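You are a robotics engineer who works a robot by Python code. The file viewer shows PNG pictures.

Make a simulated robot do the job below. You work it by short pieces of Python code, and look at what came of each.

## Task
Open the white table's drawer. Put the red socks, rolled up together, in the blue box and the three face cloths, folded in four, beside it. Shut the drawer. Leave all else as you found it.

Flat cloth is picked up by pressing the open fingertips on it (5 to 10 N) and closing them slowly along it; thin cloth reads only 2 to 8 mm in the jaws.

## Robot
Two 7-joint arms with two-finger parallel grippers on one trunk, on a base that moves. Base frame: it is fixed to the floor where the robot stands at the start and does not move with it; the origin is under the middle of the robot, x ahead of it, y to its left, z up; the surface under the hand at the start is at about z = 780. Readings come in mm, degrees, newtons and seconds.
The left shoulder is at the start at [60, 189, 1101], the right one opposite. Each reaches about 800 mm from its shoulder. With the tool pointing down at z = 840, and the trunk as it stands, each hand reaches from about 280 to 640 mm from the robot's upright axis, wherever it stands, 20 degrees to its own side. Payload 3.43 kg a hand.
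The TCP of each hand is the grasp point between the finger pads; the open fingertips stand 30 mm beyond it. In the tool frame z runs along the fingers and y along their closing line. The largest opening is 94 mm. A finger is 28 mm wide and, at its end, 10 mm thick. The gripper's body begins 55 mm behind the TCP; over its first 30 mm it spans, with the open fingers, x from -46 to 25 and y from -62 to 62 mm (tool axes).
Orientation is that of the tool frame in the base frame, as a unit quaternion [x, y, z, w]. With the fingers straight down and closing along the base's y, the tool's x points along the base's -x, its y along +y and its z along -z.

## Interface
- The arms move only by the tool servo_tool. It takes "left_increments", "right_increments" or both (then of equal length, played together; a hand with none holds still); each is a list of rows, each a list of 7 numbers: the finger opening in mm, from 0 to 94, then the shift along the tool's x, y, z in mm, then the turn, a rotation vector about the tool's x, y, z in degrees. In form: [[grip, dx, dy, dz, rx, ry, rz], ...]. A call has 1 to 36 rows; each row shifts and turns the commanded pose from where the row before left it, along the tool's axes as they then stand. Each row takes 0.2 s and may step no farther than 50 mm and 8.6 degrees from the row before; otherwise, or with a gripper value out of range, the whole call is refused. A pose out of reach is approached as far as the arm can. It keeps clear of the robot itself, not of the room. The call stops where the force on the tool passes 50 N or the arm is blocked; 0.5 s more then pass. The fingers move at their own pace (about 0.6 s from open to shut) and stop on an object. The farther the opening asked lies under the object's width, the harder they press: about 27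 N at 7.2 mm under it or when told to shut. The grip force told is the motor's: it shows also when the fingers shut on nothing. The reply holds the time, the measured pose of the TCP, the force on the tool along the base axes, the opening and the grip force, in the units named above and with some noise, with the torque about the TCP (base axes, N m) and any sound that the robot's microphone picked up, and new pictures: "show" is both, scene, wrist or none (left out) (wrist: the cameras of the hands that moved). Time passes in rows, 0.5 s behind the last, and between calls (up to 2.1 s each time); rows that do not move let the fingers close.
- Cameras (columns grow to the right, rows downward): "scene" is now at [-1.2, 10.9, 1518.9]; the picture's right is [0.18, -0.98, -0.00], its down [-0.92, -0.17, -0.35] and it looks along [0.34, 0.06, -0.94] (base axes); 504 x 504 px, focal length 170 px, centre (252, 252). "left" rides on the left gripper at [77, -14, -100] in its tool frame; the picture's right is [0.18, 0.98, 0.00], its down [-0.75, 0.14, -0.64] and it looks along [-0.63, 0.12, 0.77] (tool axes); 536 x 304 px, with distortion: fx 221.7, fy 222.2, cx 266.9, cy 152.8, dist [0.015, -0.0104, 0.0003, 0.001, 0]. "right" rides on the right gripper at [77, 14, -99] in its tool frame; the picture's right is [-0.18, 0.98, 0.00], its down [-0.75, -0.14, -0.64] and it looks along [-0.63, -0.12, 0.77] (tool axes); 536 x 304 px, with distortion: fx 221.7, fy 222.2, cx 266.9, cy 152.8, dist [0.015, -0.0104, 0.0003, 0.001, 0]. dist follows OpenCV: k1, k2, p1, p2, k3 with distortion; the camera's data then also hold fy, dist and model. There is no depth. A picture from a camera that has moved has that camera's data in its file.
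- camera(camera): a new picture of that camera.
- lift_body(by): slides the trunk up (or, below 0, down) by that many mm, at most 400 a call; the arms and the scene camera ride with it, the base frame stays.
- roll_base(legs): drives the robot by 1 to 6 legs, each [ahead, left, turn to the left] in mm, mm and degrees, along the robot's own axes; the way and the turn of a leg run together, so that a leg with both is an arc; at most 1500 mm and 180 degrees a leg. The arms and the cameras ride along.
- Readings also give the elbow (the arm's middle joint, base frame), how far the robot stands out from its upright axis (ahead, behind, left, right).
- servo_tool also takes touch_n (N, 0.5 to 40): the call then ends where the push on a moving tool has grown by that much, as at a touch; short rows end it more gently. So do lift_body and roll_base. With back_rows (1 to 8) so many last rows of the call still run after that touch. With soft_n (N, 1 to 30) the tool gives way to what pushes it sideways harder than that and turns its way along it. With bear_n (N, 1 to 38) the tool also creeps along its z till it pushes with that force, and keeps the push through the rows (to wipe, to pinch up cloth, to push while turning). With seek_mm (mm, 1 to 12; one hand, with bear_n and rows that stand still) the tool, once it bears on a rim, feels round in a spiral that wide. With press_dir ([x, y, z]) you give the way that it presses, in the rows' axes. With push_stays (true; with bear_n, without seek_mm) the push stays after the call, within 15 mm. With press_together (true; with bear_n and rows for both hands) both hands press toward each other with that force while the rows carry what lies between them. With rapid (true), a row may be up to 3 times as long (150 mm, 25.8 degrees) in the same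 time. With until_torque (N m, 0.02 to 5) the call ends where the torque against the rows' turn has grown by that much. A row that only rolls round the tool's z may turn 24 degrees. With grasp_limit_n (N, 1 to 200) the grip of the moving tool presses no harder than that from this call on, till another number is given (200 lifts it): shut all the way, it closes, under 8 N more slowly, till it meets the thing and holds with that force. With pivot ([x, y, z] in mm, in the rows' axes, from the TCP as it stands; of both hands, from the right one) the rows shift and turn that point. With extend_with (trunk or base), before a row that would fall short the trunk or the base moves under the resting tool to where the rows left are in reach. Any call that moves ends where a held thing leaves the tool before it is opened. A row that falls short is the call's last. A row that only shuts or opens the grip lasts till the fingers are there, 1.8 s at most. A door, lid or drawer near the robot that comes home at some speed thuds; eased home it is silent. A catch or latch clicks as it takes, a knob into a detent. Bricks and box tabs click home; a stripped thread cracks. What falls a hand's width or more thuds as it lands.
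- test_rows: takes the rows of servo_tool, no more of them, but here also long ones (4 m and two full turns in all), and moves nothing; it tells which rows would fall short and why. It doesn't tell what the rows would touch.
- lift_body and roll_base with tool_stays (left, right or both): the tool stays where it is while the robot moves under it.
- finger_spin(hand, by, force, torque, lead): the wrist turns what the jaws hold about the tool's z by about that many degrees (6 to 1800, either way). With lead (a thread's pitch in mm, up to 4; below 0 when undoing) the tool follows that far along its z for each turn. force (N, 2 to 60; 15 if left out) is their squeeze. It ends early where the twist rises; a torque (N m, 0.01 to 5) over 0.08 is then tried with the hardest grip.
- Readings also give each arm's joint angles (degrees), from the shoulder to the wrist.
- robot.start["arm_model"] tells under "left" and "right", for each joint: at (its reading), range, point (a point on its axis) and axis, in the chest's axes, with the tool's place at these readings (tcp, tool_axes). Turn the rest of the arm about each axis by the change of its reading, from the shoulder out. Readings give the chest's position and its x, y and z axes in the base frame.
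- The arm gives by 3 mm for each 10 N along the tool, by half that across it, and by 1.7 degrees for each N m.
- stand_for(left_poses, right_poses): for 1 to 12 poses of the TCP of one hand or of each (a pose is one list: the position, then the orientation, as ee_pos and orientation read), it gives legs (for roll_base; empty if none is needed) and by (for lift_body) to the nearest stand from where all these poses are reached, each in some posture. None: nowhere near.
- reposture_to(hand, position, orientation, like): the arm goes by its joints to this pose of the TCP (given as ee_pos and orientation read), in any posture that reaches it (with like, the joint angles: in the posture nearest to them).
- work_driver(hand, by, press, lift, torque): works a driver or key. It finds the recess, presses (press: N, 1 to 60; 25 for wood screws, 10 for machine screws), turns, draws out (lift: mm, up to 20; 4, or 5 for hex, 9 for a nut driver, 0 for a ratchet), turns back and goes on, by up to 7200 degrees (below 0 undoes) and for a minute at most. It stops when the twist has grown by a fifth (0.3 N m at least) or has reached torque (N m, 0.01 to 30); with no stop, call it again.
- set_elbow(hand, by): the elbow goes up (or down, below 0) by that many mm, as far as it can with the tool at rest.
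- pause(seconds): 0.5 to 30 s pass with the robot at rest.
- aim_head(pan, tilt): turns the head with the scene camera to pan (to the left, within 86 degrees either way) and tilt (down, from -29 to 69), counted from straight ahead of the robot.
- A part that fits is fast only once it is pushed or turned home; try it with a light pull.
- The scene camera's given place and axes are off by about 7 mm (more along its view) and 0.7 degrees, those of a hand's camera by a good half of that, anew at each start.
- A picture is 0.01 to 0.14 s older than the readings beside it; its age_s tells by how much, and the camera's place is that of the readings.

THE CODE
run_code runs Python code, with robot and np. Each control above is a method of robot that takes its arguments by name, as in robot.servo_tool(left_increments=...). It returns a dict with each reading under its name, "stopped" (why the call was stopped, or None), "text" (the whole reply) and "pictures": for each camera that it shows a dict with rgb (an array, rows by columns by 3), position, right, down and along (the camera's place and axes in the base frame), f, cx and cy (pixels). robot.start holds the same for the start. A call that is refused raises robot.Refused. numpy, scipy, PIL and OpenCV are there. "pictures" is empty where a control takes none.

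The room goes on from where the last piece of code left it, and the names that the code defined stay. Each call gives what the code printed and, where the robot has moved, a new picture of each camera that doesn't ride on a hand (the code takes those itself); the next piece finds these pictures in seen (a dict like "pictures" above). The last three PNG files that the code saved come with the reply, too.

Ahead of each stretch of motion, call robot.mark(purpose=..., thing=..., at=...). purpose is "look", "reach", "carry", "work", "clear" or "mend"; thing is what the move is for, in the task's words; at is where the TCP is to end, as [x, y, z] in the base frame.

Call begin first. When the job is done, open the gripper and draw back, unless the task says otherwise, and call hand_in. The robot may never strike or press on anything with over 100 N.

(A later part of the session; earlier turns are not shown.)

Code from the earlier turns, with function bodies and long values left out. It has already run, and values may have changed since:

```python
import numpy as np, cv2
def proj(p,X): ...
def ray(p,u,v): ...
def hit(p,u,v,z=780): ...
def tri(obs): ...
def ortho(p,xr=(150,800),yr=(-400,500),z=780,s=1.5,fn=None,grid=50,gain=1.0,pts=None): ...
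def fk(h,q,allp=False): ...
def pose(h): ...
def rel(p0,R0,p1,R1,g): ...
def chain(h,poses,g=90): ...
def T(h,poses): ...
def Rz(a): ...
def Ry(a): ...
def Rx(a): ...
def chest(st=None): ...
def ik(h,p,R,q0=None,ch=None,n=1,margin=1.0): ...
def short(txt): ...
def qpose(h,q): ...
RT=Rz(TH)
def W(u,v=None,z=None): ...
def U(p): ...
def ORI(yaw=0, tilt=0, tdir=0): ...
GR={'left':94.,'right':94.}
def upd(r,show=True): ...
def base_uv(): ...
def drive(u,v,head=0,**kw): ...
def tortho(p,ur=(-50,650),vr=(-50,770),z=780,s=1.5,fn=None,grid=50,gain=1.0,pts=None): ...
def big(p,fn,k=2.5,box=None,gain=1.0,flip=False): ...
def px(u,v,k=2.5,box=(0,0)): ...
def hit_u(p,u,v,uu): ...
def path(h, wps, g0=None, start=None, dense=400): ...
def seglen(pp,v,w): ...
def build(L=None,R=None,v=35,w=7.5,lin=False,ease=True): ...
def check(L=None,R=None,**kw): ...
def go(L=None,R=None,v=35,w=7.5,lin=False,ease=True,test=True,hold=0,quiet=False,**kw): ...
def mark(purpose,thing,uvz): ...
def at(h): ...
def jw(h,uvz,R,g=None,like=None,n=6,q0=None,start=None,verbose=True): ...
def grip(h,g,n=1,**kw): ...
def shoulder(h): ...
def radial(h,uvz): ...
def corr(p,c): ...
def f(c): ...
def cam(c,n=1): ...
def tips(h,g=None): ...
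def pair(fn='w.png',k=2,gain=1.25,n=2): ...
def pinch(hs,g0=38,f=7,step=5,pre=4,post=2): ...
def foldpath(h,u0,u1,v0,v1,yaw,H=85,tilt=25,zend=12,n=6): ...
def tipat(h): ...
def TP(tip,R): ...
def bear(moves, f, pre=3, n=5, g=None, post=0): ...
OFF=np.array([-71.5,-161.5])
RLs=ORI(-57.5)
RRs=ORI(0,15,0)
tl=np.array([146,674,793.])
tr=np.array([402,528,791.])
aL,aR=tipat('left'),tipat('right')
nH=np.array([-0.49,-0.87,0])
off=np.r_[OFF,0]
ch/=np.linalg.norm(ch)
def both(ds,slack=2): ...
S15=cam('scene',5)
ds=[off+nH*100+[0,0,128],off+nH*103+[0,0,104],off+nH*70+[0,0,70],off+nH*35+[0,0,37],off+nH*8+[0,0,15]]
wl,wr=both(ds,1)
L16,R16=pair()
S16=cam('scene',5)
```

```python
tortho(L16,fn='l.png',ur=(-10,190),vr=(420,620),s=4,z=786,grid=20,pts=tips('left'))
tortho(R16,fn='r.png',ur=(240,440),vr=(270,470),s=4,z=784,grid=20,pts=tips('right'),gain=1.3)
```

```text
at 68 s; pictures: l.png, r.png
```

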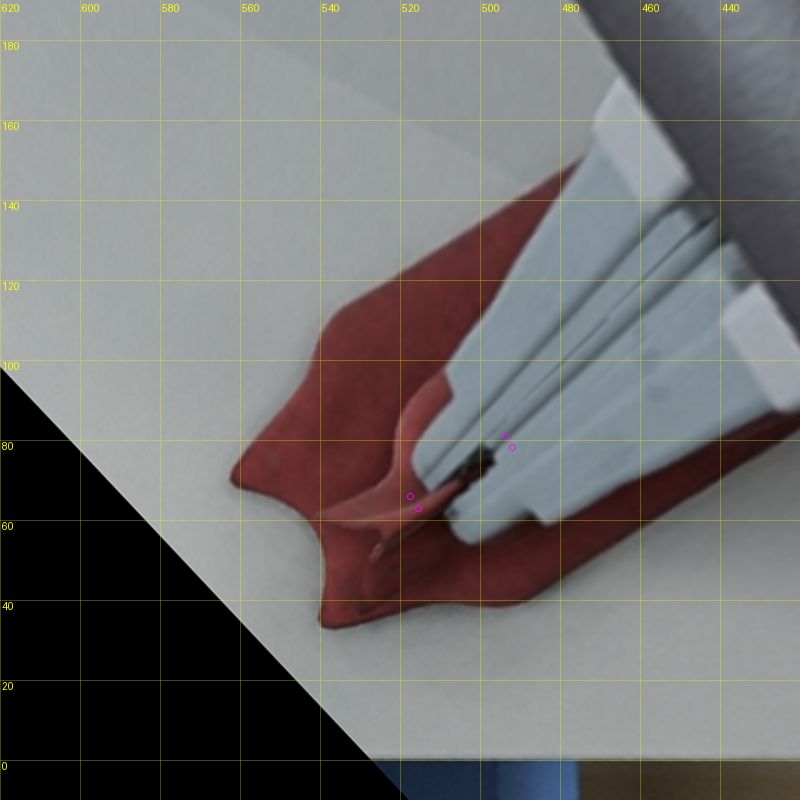

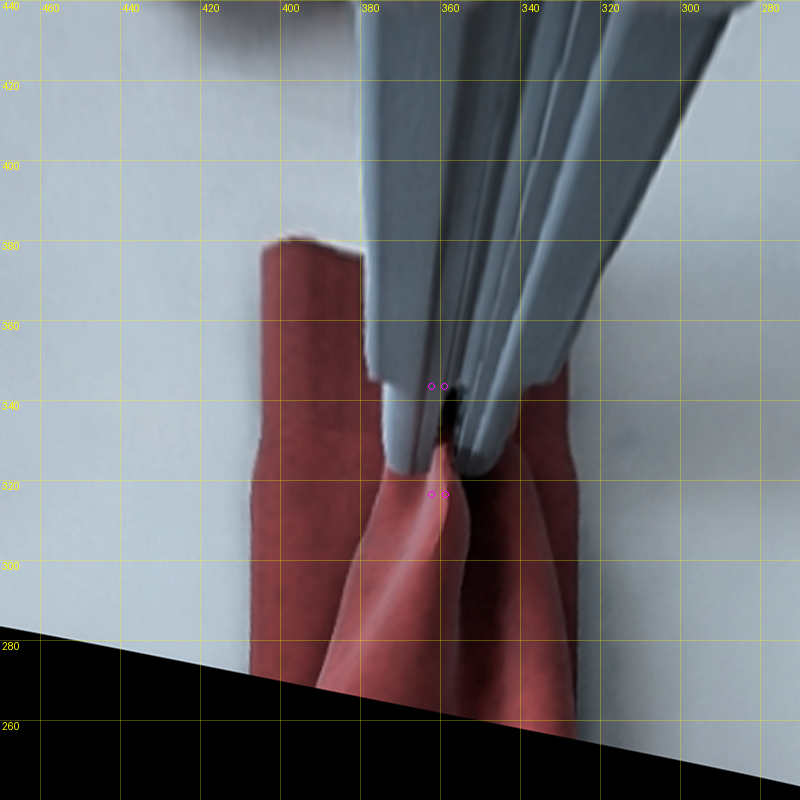

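```python
tl=np.array([75.4,511,799]); tr=np.array([336,366.5,797])
mark('carry',"red socks",TP(tl,RLs))
go(L=[(TP(tl,RLs),RLs,0)],R=[(TP(tr,RRs),RRs,0)],v=8,quiet=True)
mark('clear',"red socks",TP(tl+[0,0,40],RLs))
go(L=[(TP(tl+[0,0,2],RLs),RLs,50),(TP(tl+[0,0,40],RLs),RLs,50)],R=[(TP(tr+[0,0,2],RRs),RRs,50),(TP(tr+[0,0,60],RRs),RRs,50)],v=20)
L17,R17=pair()
S17=cam('scene',5); tortho(S17,fn='s.png',ur=(-20,460),vr=(250,700),s=2,z=786,grid=20,gain=1.2)
```

```text
t 71.1 stopped: None
  left uvz [ 75.5 510.9 868.8] zdir [-0.  0. -1.] open 49.6 gf 0.1 F [ 0.1  0.  -0.1] q [-40, 44, -3, 116, 0, 23, -17]
  right uvz [327.6 366.9 886.1] zdir [ 0.26 -0.   -0.96] open 49.6 gf 0.0 F [ 0.1 -0.2 -0.3] q [1, 43, 23, 67, 0, 31, -1]
   {"left joints allow a turn about the tool's z of": [150.0, -190.0], "right joints allow a turn about the tool's z of": [170.0, -170.0]}
at 71 s; pictures: scene, w.png, s.png
```

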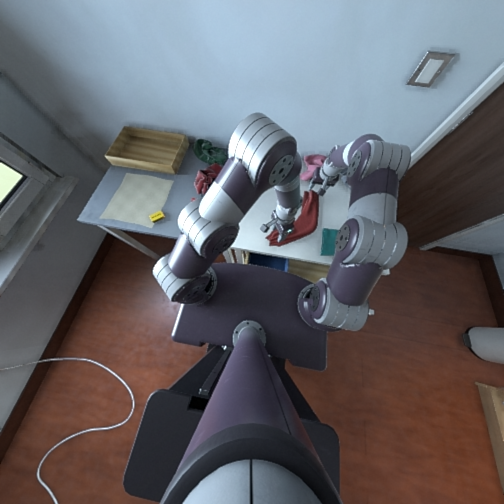

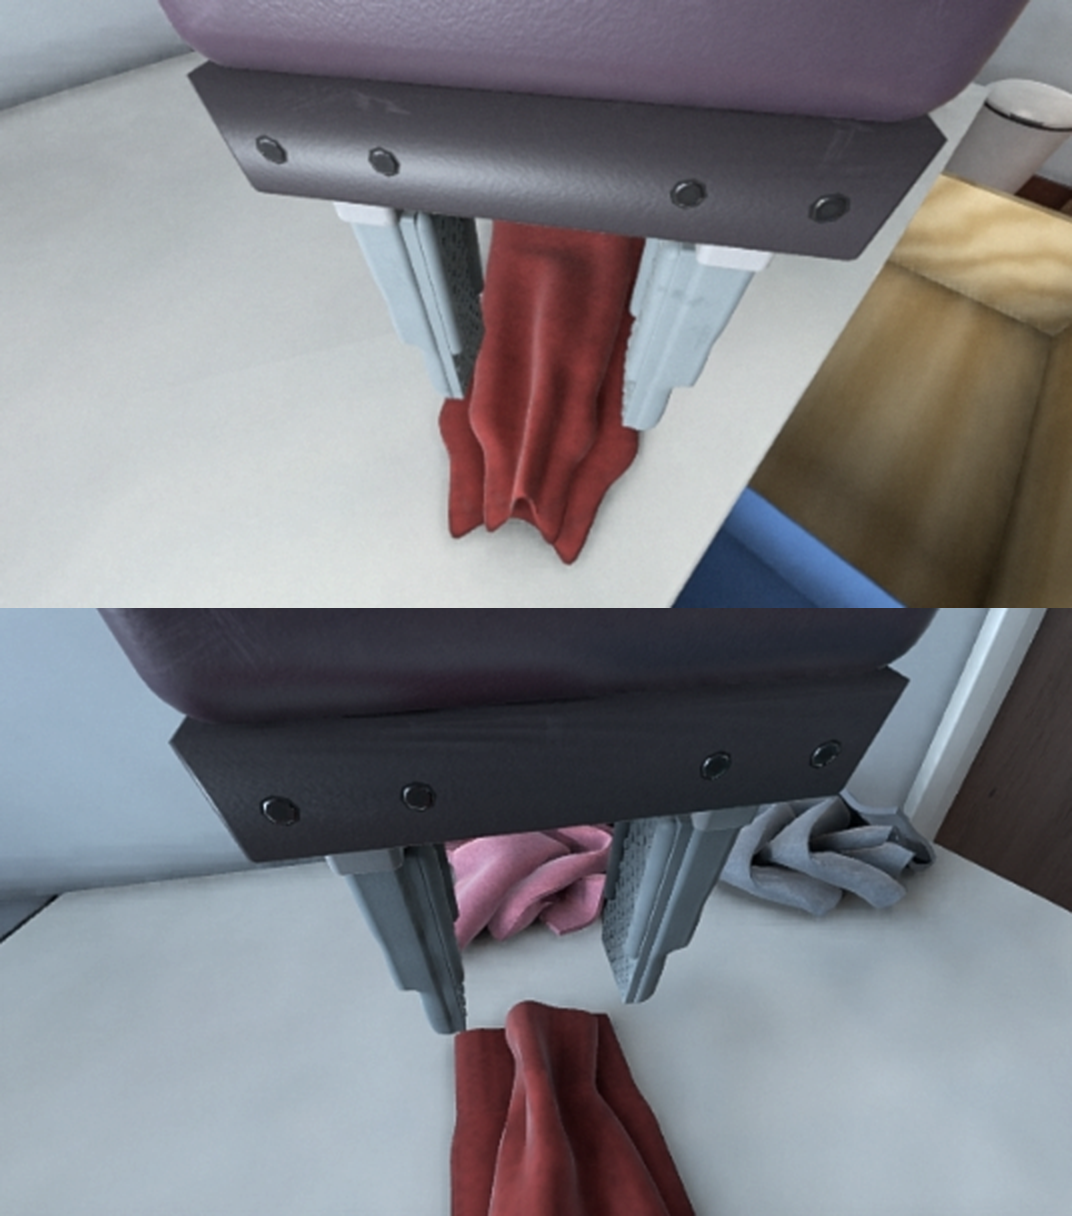

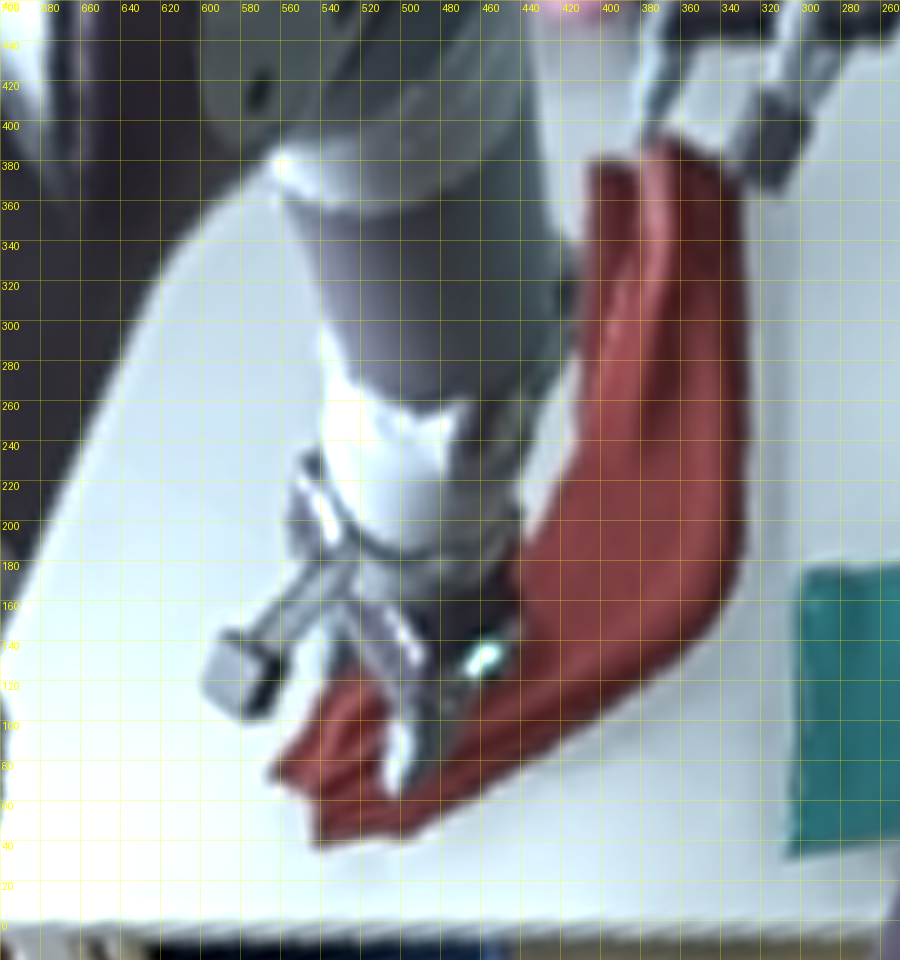

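```python
tortho(L17,fn='l.png',ur=(-10,190),vr=(420,620),s=4,z=790,grid=20,pts=tips('left'))
tortho(R17,fn='r.png',ur=(240,440),vr=(270,470),s=4,z=790,grid=20,pts=tips('right'),gain=1.3)
for u in (345,355,365,375):
    for t in (0,3):
        R=ORI(90,t,0); print(u,t,end=' '); check(R=[(TP([u,366,783],R),R,40)])
```

```text
345 0 14 rows: every row is in reach
345 3 14 rows: every row is in reach
355 0 14 rows: right hand would fall short: row 13 (row 13: joint 6 at its end (1 is at the shoulder); short by 6.0 mm and 6.0 degrees; no clear posture reaches the last pose from here; it does with the base 100.0 mm ahead and 0.0 to the left; it does with the tool turned by [-2.0, -15.0, 0.0] degrees about the base axes; with extend_with the robot looks for a place from which the rows are in reach)
355 3 14 rows: every row is in reach
365 0 14 rows: right hand would fall short: row 12, 13 (row 12: joint 6 at its end (1 is at the shoulder); short by 7.0 mm and 7.0 degrees; no clear posture reaches the last pose from here; it does with the base 100.0 mm ahead and 0.0 to the left; it does with the tool turned by [-2.0, -15.0, 0.0] degrees about the base axes; with extend_with the robot looks for a place from which the rows are in reach)
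365 3 14 rows: every row is in reach
375 0 14 rows: right hand would fall short: row 11, 12, 13 (row 11: joint 6 at its end (1 is at the shoulder); short by 6.0 mm and 6.0 degrees; no clear posture reaches the last pose from here; it does with the base 100.0 mm ahead and 0.0 to the left; it does with the tool turned by [-2.0, -15.0, 0.0] degrees about the base axes; with extend_with the robot looks for a place from which the rows are in reach)
375 3 14 rows: right hand would fall short: row 13 (row 13: joint 6 at its end (1 is at the shoulder); short by 6.0 mm and 6.0 degrees; no clear posture reaches the last pose from here; it does with the base 100.0 mm ahead and 0.0 to the left; it does with the tool turned by [-2.0, -15.0, 0.0] degrees about the base axes; with extend_with the robot looks for a place from which the rows are in reach)
at 71 s; pictures: scene, l.png, r.png
```

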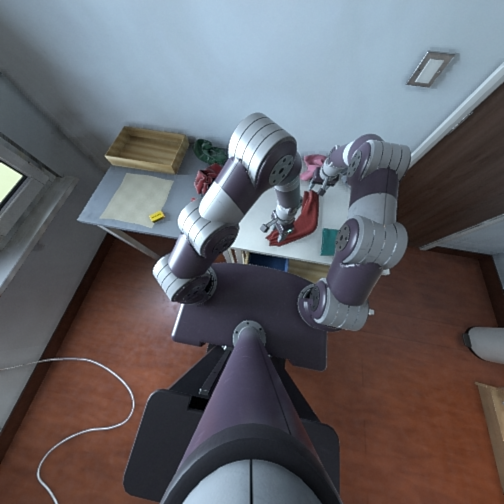

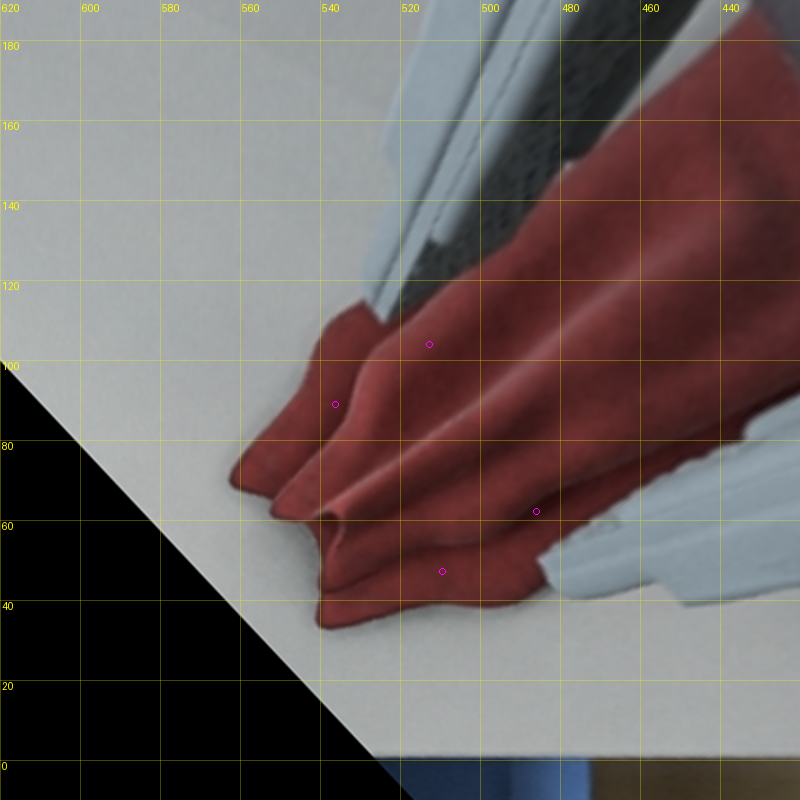

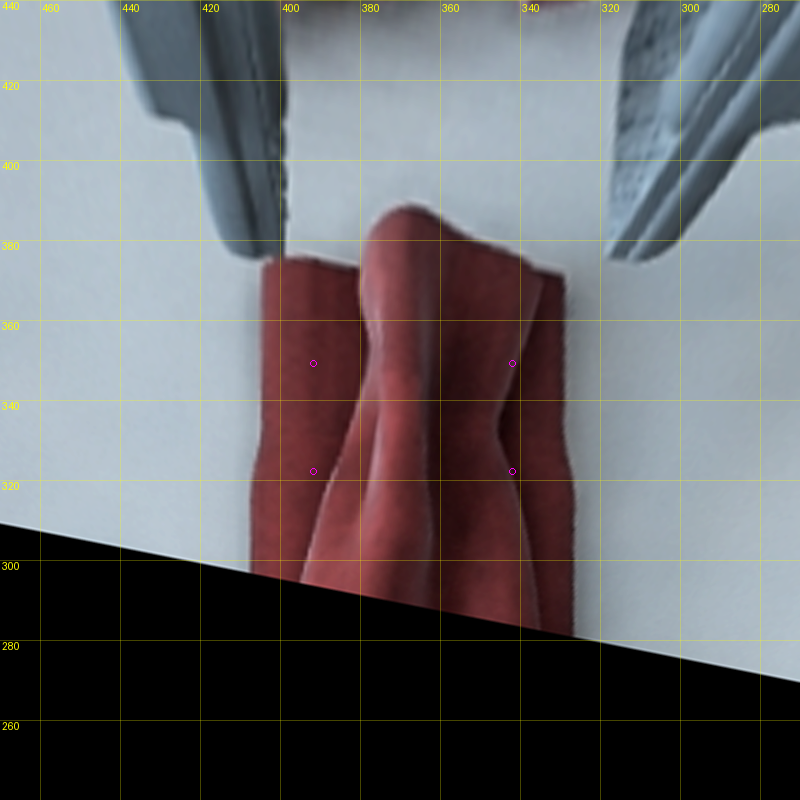

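```python
RRs=ORI(0,4,0)
tl=np.array([79,505,794]); tr=np.array([346,361,793])
mark('work',"red socks",TP(tl,RLs))
go(L=[(TP(tl+[0,0,18],RLs),RLs,16),(TP(tl,RLs),RLs,16)],R=[(TP(tr+[0,0,22],RRs),RRs,12),(TP(tr,RRs),RRs,12)],v=18,quiet=True)
rowsL=[[16,0,0,0,0,0,0]]*3+[[16+6*(i+1),0,0,0,0,0,0] for i in range(6)]+[[52,0,0,0,0,0,0]]
sy=pose('right')[1].inv().apply(RT.apply([0,19,0]))/6
rowsR=[[12,0,0,0,0,0,0]]*3+[[12+8*(i+1)]+[float(c) for c in sy]+[0,0,0] for i in range(6)]+[[60,0,0,0,0,0,0]]
upd(robot.servo_tool(left_increments=rowsL,right_increments=rowsR,bear_n=2)); GR['left']=52;GR['right']=60
print(tipat('left'),tipat('right'))
L18,R18=pair()
```

```text
t 74.9 stopped: None
  left uvz [ 79.3 505.  819.3] zdir [-0.  0. -1.] open 52.4 gf 0.0 F [-0.2 -0.   0.2] q [-40, 51, 0, 111, 0, 18, -17]
  right uvz [344.6 380.  816.9] zdir [ 0.07  0.   -1.  ] open 59.8 gf 0.1 F [ 0.3 -0.2  0.2] q [0, 66, 14, 47, 0, 49, 0]
   {"left joints allow a turn about the tool's z of": [150.0, -190.0], "right joints allow a turn about the tool's z of": [170.0, -170.0]}
[ 79.23658079 505.04669455 789.3001201 ] [346.61665654 380.13960685 786.9694157 ]
at 75 s; pictures: scene, w.png
```

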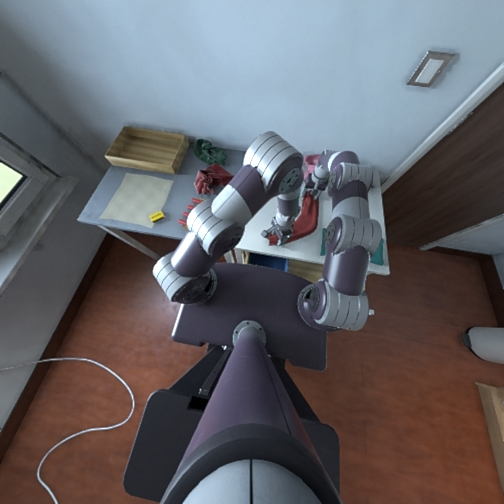

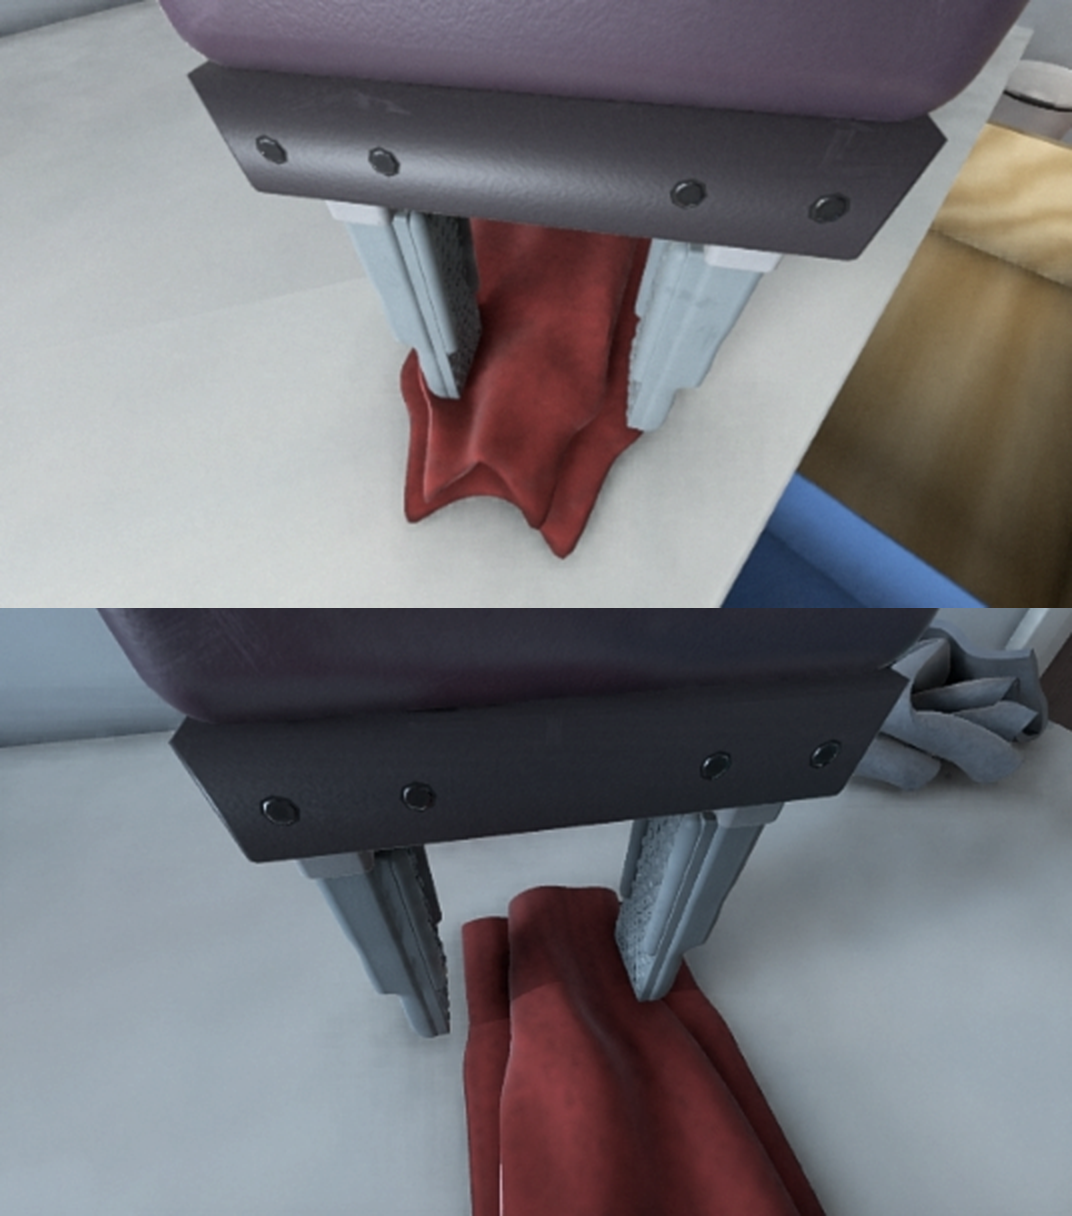

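```python
R0_=ORI(90,2.5,0)
tr=np.array([353,366,792])
OBS=ORI(-80,32,-70); pobs=np.array([255,560,880.])
wl=[(at('left')+[0,0,35],None,52),(pobs,OBS,20)]
wr=[(TP(tipat('right')+[0,0,22],RRs),RRs,56),(TP(tr+[0,0,22],ORI(75,2.5,0)),ORI(75,2.5,0),38),(TP(tr,R0_),R0_,38)]
check(L=wl,R=wr)
mark('reach',"red socks",TP(tr,R0_))
go(L=wl,R=wr,v=30)
L19,R19=pair()
tortho(R19,fn='r.png',ur=(240,440),vr=(270,470),s=4,z=785,grid=20,pts=tips('right'),gain=1.3)
```

```text
14 rows: every row is in reach
t 78.1 stopped: None
  left uvz [254.6 560.5 880.6] zdir [ 0.19 -0.5  -0.84] open 21.1 gf 0.0 F [-0.6 -0.2 -0.6] q [-12, 40, 22, 83, 63, 30, -122]
  right uvz [351.9 366.1 821.6] zdir [ 0.04 -0.   -1.  ] open 37.7 gf 0.0 F [ 0.  -0.3  0.2] q [1, 72, 4, 48, 0, 54, -91]
   {"left joints allow a turn about the tool's z of": [70.0, -300.0], "right joints allow a turn about the tool's z of": [260.0, -80.0]}
at 78 s; pictures: scene, w.png, r.png
```

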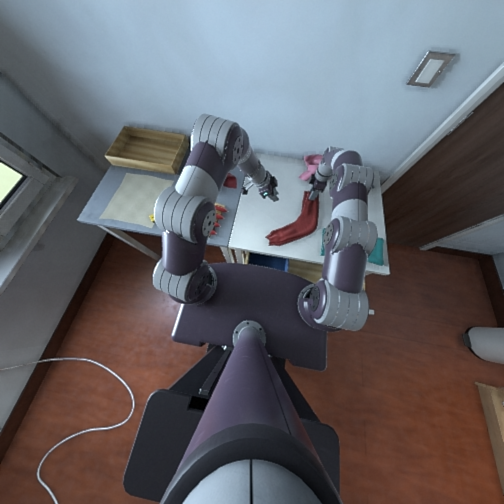

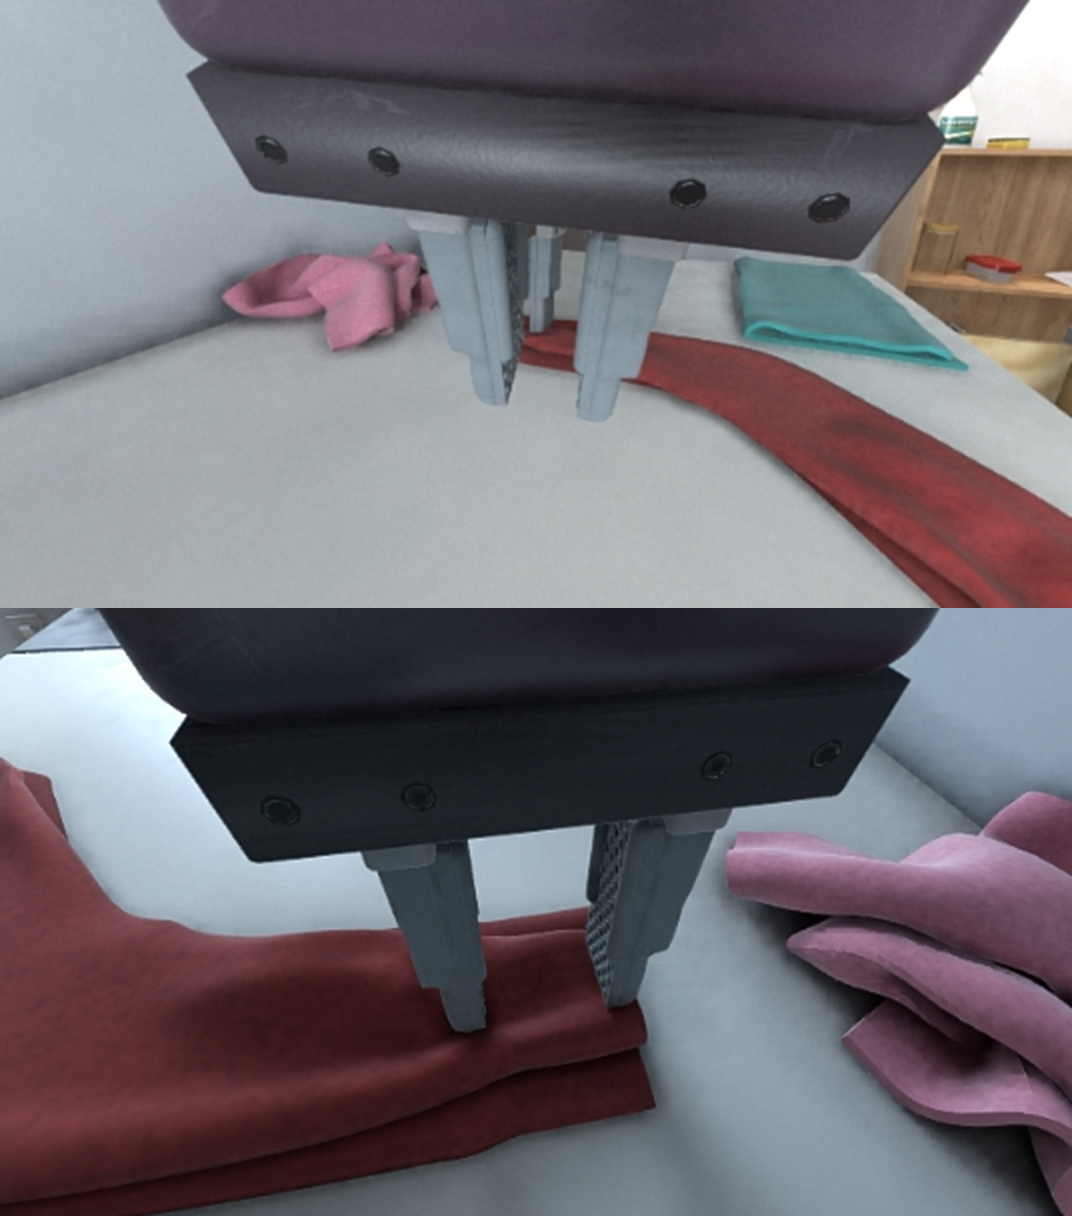

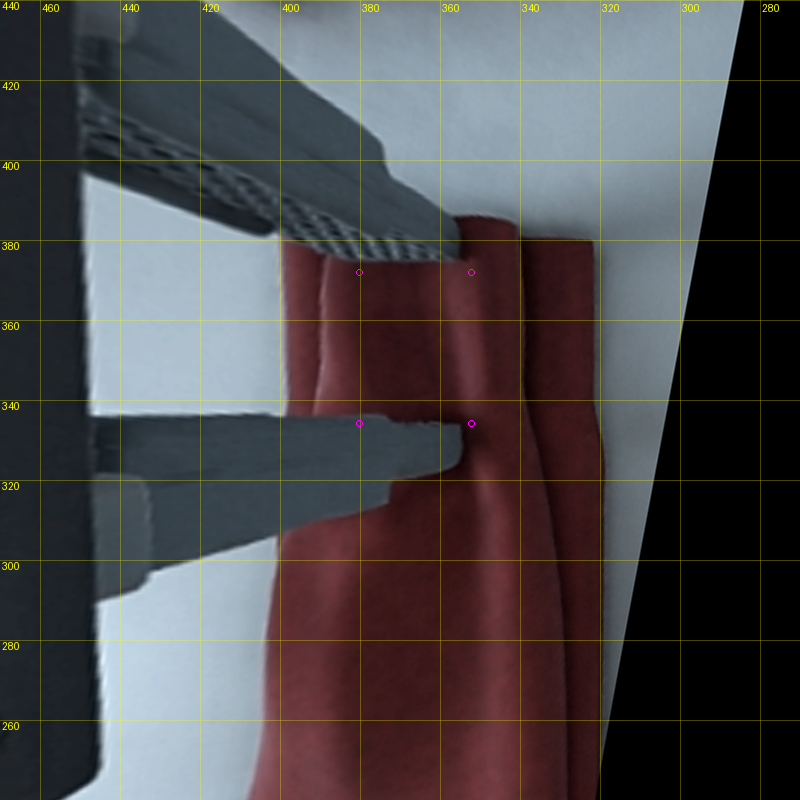

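```python
R0_=ORI(90,3,0); tr=np.array([358,363,786])
mark('work',"red socks",TP(tr,R0_))
go(R=[(TP(tr,R0_),R0_,38)],v=10,quiet=True)
pinch(['right'],g0=38,step=6,pre=3,post=2)
print(tipat('right'))
R20=cam('right',3); big(R20,'r.png',4,(120,20,420,220),gain=1.8,flip=True)
```

```text
t 82.1 stopped: None
  left uvz [254.1 561.1 880.1] zdir [ 0.19 -0.5  -0.84] open 21.1 gf 0.0 F [-0.6 -0.4 -0.3] q [-12, 41, 22, 83, 63, 30, -123]
  right uvz [357.  363.8 812.4] zdir [ 0.06 -0.   -1.  ] open 3.4 gf 27.3 F [ 0.2 -0.6  6.7] q [1, 74, 4, 46, 0, 52, -92]
   {"right joints allow a turn about the tool's z of": [260.0, -80.0]}
[358.86382149 363.61606957 782.45695424]
at 82 s; pictures: scene, r.png
```

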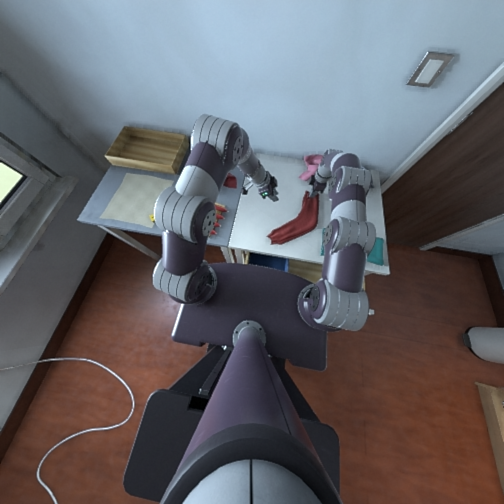

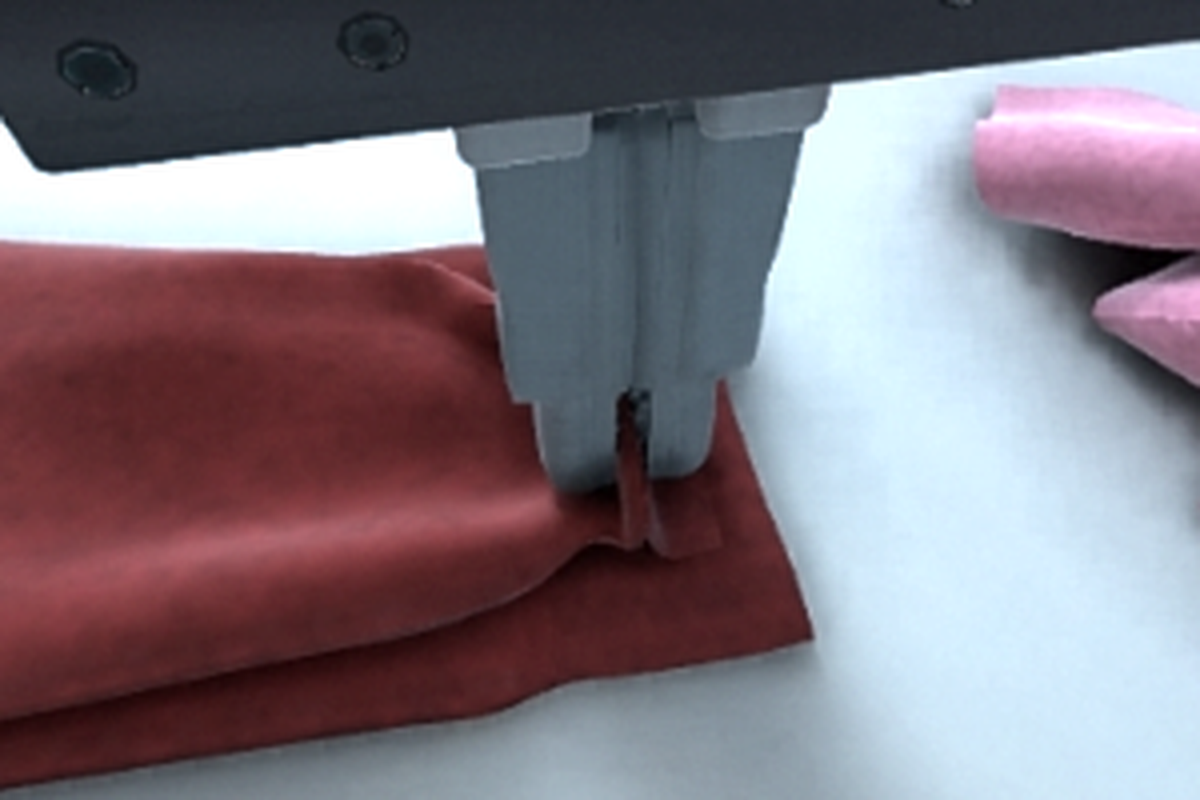

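```python
def zdir(R): return (RT.inv()*R).apply([0,0,1])
def RO(D,t,lean=0):
    # rolling direction D (deg); tool x along the roll's axis; t>0: fingers point forward
    R=ORI(D+90,t,D)
    return R*Ry(lean) if lean else R
def dvec(D): return np.array([np.cos(np.radians(D)),np.sin(np.radians(D)),0])
print(np.round((RT.inv()*RO(-57,0)).as_matrix().T,2))
D=-57.5; t0=tipat('right')
toe_c=np.array([56.,539,0])
c=toe_c+dvec(D)*18; c[2]=805
Rg=RO(D,4)
wr=[(TP(t0+[0,0,3],R0_),R0_,40),(TP(t0+[-8,3,40],R0_),R0_,40),(TP([200,440,850],ORI(60,2,0)),ORI(60,2,0),40),(TP(c+[0,0,15],Rg),Rg,42),(TP(c,Rg),Rg,42)]
OBS=ORI(-125,18,-120); pobs=np.array([250,660,900.])
wl=[(pobs,OBS,20)]
check(L=wl,R=wr)
```

```text
[[-0.84 -0.54 -0.  ]
 [-0.54  0.84  0.  ]
 [ 0.    0.   -1.  ]]
13 rows: every row is in reach
at 82 s; pictures: scene
```

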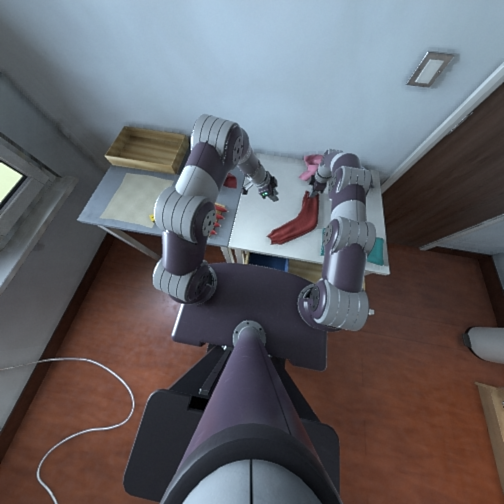

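```python
mark('mend',"red socks",TP(c,Rg))
wl=[(pobs,OBS,94)]
go(L=wl,R=wr,v=35)
L21,R21=pair()
tortho(R21,fn='r.png',ur=(-10,190),vr=(420,620),s=4,z=784,grid=20,pts=tips('right'),gain=1.3)
```

```text
t 86.7 stopped: None
  left uvz [248.5 660.1 898.5] zdir [-0.14 -0.26 -0.95] open 93.8 gf 0.1 F [ 0.6 -0.5  0.2] q [-5, 49, 10, 74, 20, 56, -132]
  right uvz [ 64.8 526.5 832.9] zdir [ 0.03 -0.06 -1.  ] open 40.5 gf 0.0 F [ 0.3 -0.   0.1] q [-31, 24, 36, 106, -16, 14, 15]
   {"left joints allow a turn about the tool's z of": [0.0, 0.0], "right joints allow a turn about the tool's z of": [160.0, -200.0]}
at 87 s; pictures: scene, w.png, r.png
```

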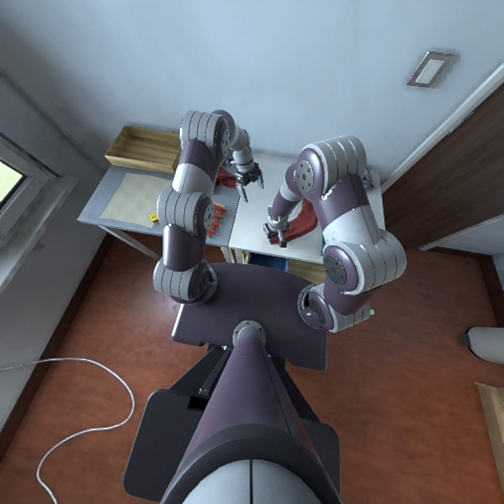

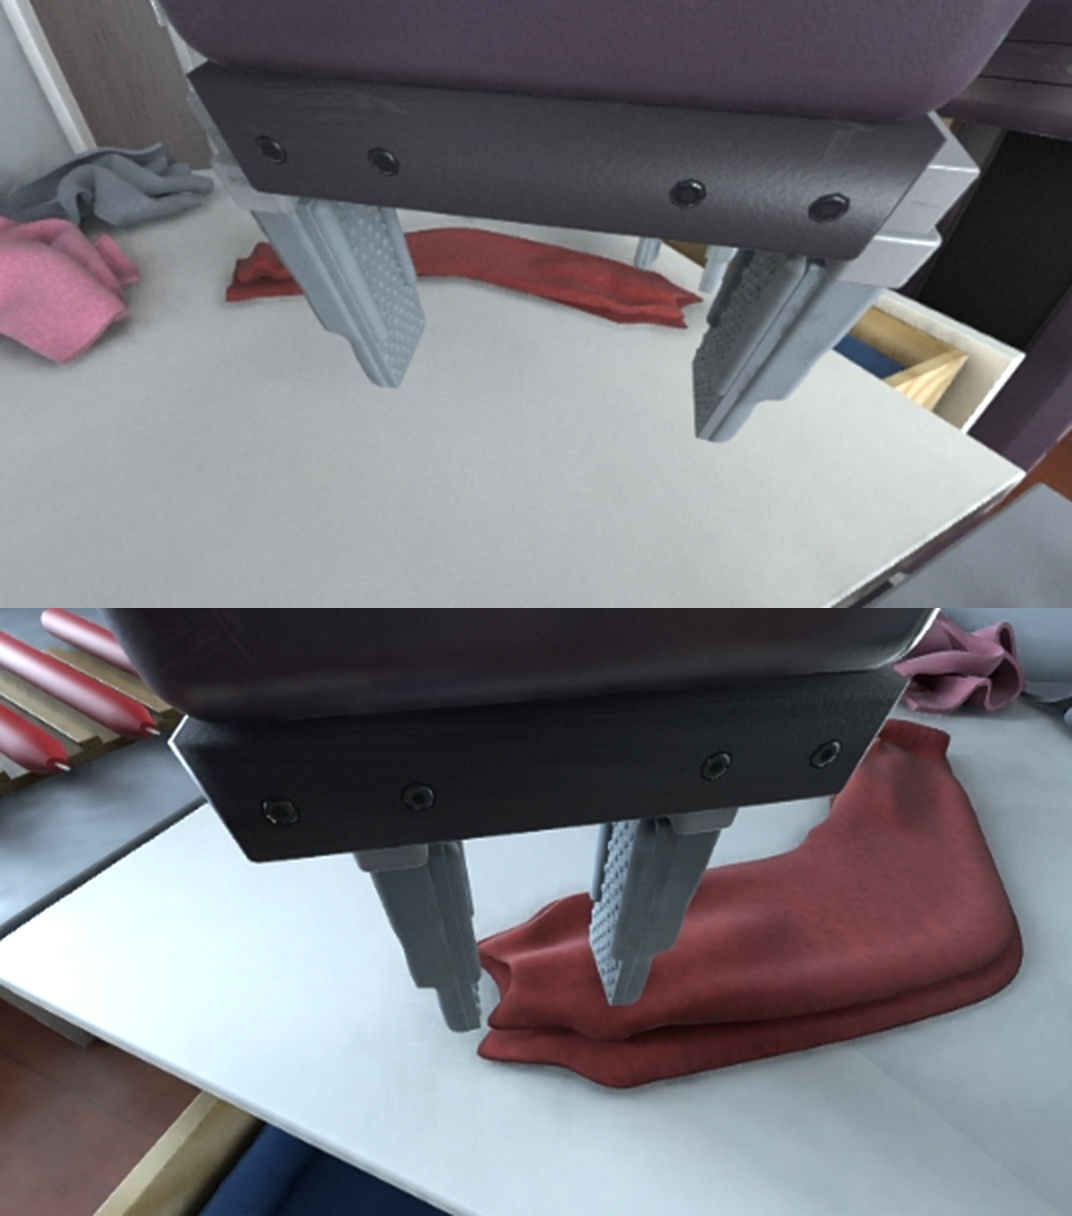

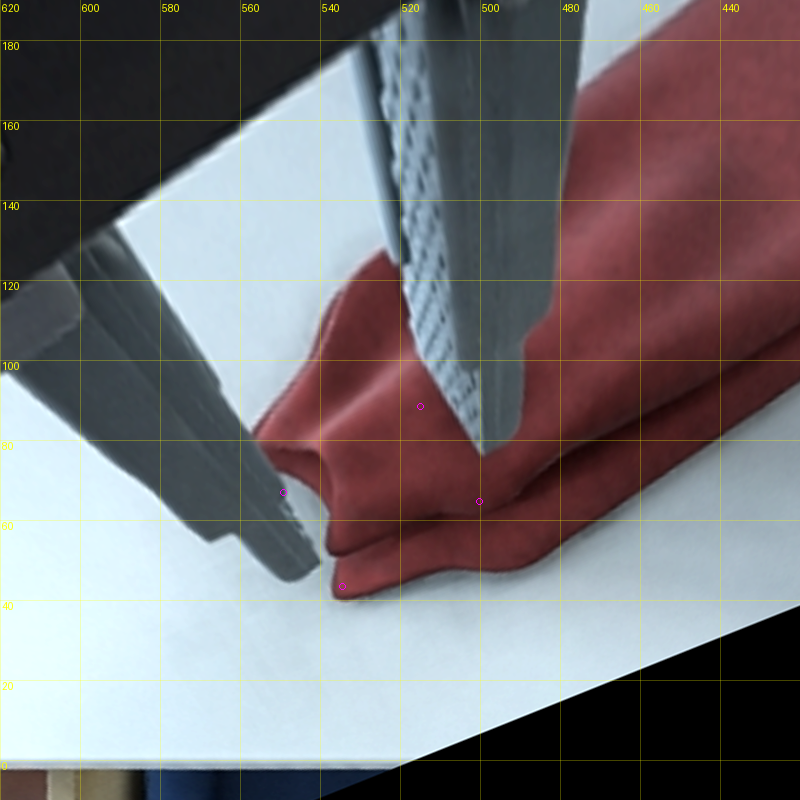

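```python
c=np.array([72,529.5,786])
mark('work',"red socks",TP(c,Rg))
go(R=[(TP(c+[0,0,8],Rg),Rg,42),(TP(c,Rg),Rg,42)],v=10,quiet=True)
pinch(['right'],g0=42,step=6,pre=4,post=2)
print(tipat('right'))
def closeup(h='right',fn='r.png',gain=1.6,box=(90,0,450,215),k=3.5):
    p=cam(h,3); big(p,fn,k,box,gain=gain,flip=True); return p
R22=closeup(); L22=cam('left',3); big(L22,'l.png',5,(140,110,440,210),gain=1.3,flip=True)
```

```text
t 95.2 stopped: None
  left uvz [248.4 660.  898.5] zdir [-0.14 -0.26 -0.95] open 93.8 gf 0.1 F [ 0.1 -0.8  0.5] q [-5, 49, 10, 74, 20, 56, -132]
  right uvz [ 71.9 530.6 811.2] zdir [ 0.04 -0.06 -1.  ] open 7.1 gf 6.8 F [ 0.3 -0.7  6.1] q [-31, 28, 38, 102, -19, 12, 17]
   {"right joints allow a turn about the tool's z of": [160.0, -210.0]}
[ 73.0923535  528.88844357 781.27424391]
at 95 s; pictures: scene, r.png, l.png
```

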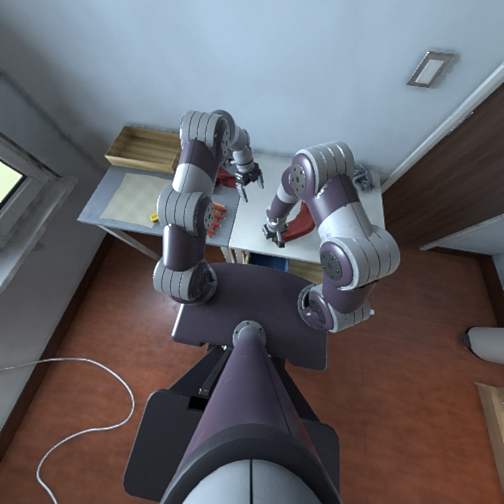

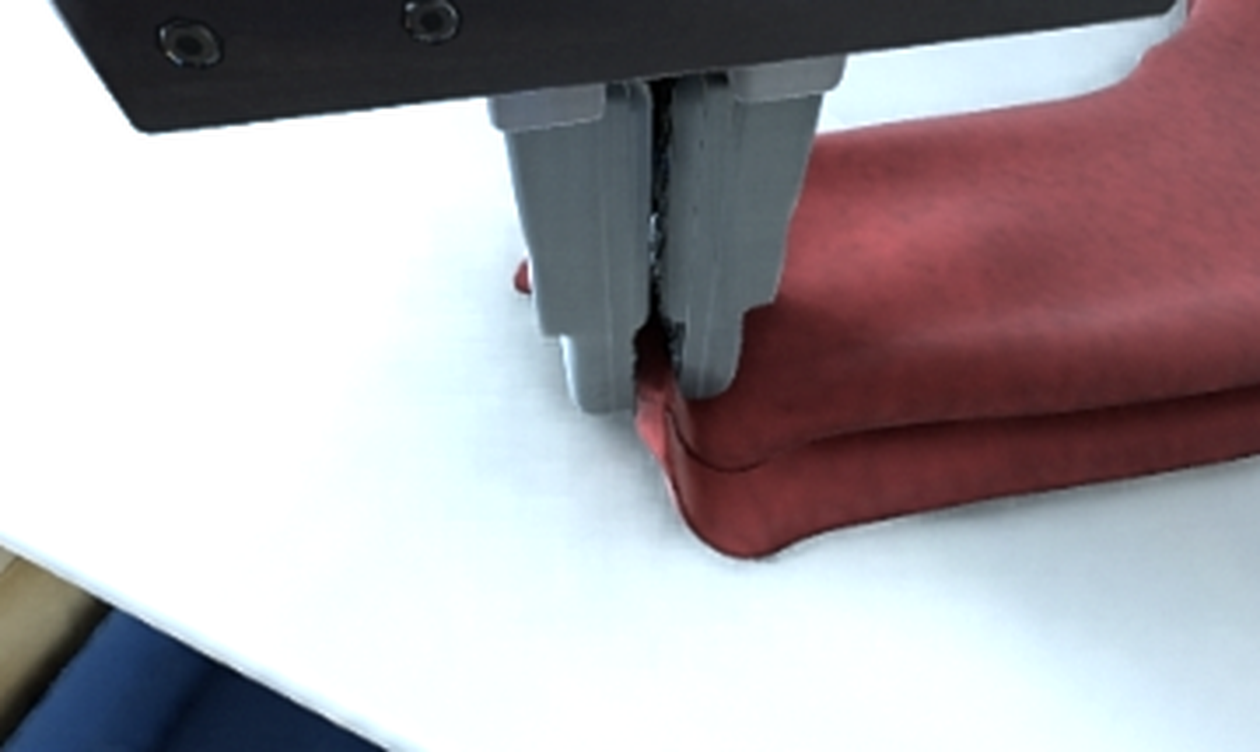

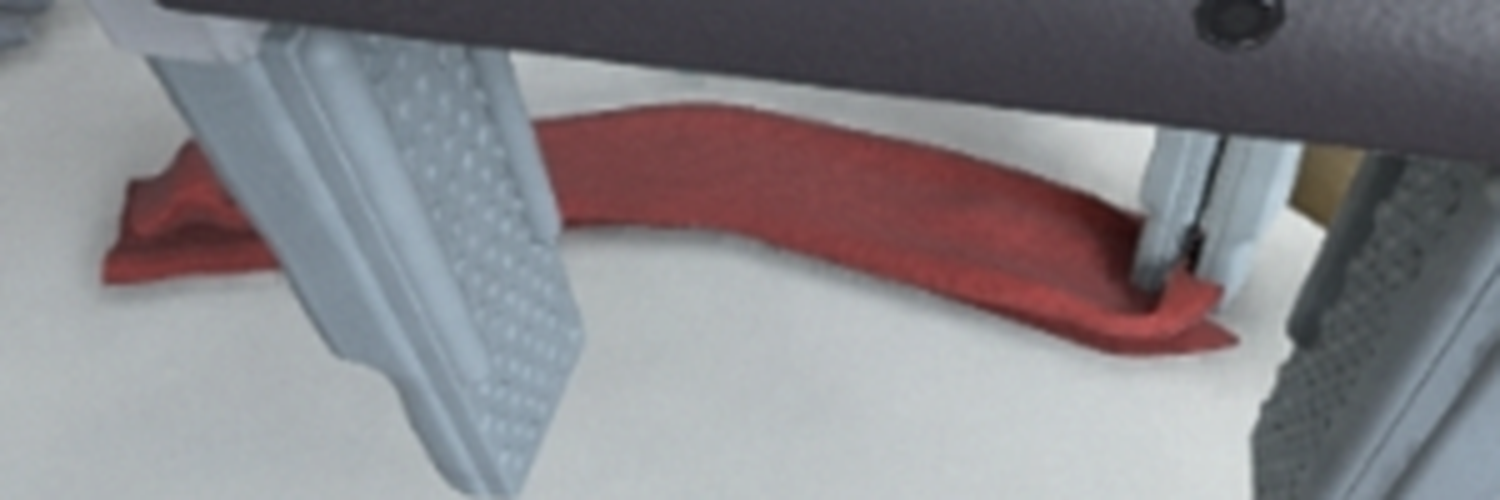

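```python
ZB=779.   # told tip height of right hand on the bare table
def spath(c,D,pts,g=0,lean=0):
    out=[]
    for q in pts:
        s,h,t=q[:3]; R=RO(D,t,lean); tip=np.r_[(np.array([c[0],c[1],0])+dvec(D)*s)[:2],ZB+h]
        out.append((TP(tip,R),R,q[3] if len(q)>3 else g))
    return out
c=tipat('right')
wr=spath(c,D,[(1,14,-4),(6,24,-18),(18,28,-34),(30,20,-48)])
check(R=wr,v=12,w=6)
mark('work',"red socks",wr[-1][0])
go(R=wr,v=12,w=6)
R23=closeup(); L23=cam('left',3); big(L23,'l.png',5,(140,110,440,210),gain=1.3,flip=True)
```

```text
10 rows: right hand would fall short: row 10 (row 10: joint 6 at its end (1 is at the shoulder); short by 4.0 mm and 2.0 degrees; another posture of the arm reaches the last pose; with extend_with the robot looks for a place from which the rows are in reach)
Traceback (most recent call last):
  File "code54", line 13, in <module>
    go(R=wr,v=12,w=6)
    ~~^^^^^^^^^^^^^^^
  File "code13", line 52, in go
    if 'fall short' in t: raise RuntimeError(t)
                          ^^^^^^^^^^^^^^^^^^^^^
RuntimeError: right hand would fall short: row 10 (row 10: joint 6 at its end (1 is at the shoulder); short by 4.0 mm and 2.0 degrees; another posture of the arm reaches the last pose; with extend_with the robot looks for a place from which the rows are in reach)
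at 95 s; pictures: scene
```

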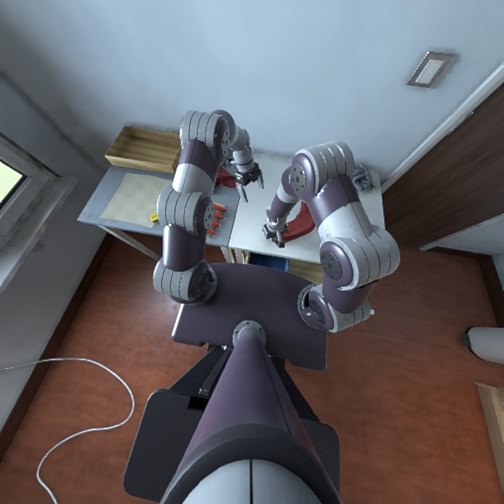

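```python
wr=spath(c,D,[(1,14,-4),(6,24,-17),(18,28,-31),(30,19,-44)])
go(R=wr,v=12,w=6)
R23=closeup(); L23=cam('left',3); big(L23,'l.png',5,(140,110,440,210),gain=1.3,flip=True)
```

```text
t 97.7 stopped: None
  left uvz [248.6 659.6 898.4] zdir [-0.14 -0.26 -0.95] open 93.8 gf 0.1 F [ 0.2 -0.8  0.2] q [-5, 47, 15, 71, 20, 56, -132]
  right uvz [ 99.8 485.  817.1] zdir [-0.38  0.59 -0.72] open 6.1 gf 3.8 F [ 0.  -0.1  0.1] q [2, 48, 26, 89, 45, 55, -73]
   {"right joints allow a turn about the tool's z of": [240.0, -100.0]}
at 98 s; pictures: scene, r.png, l.png
```

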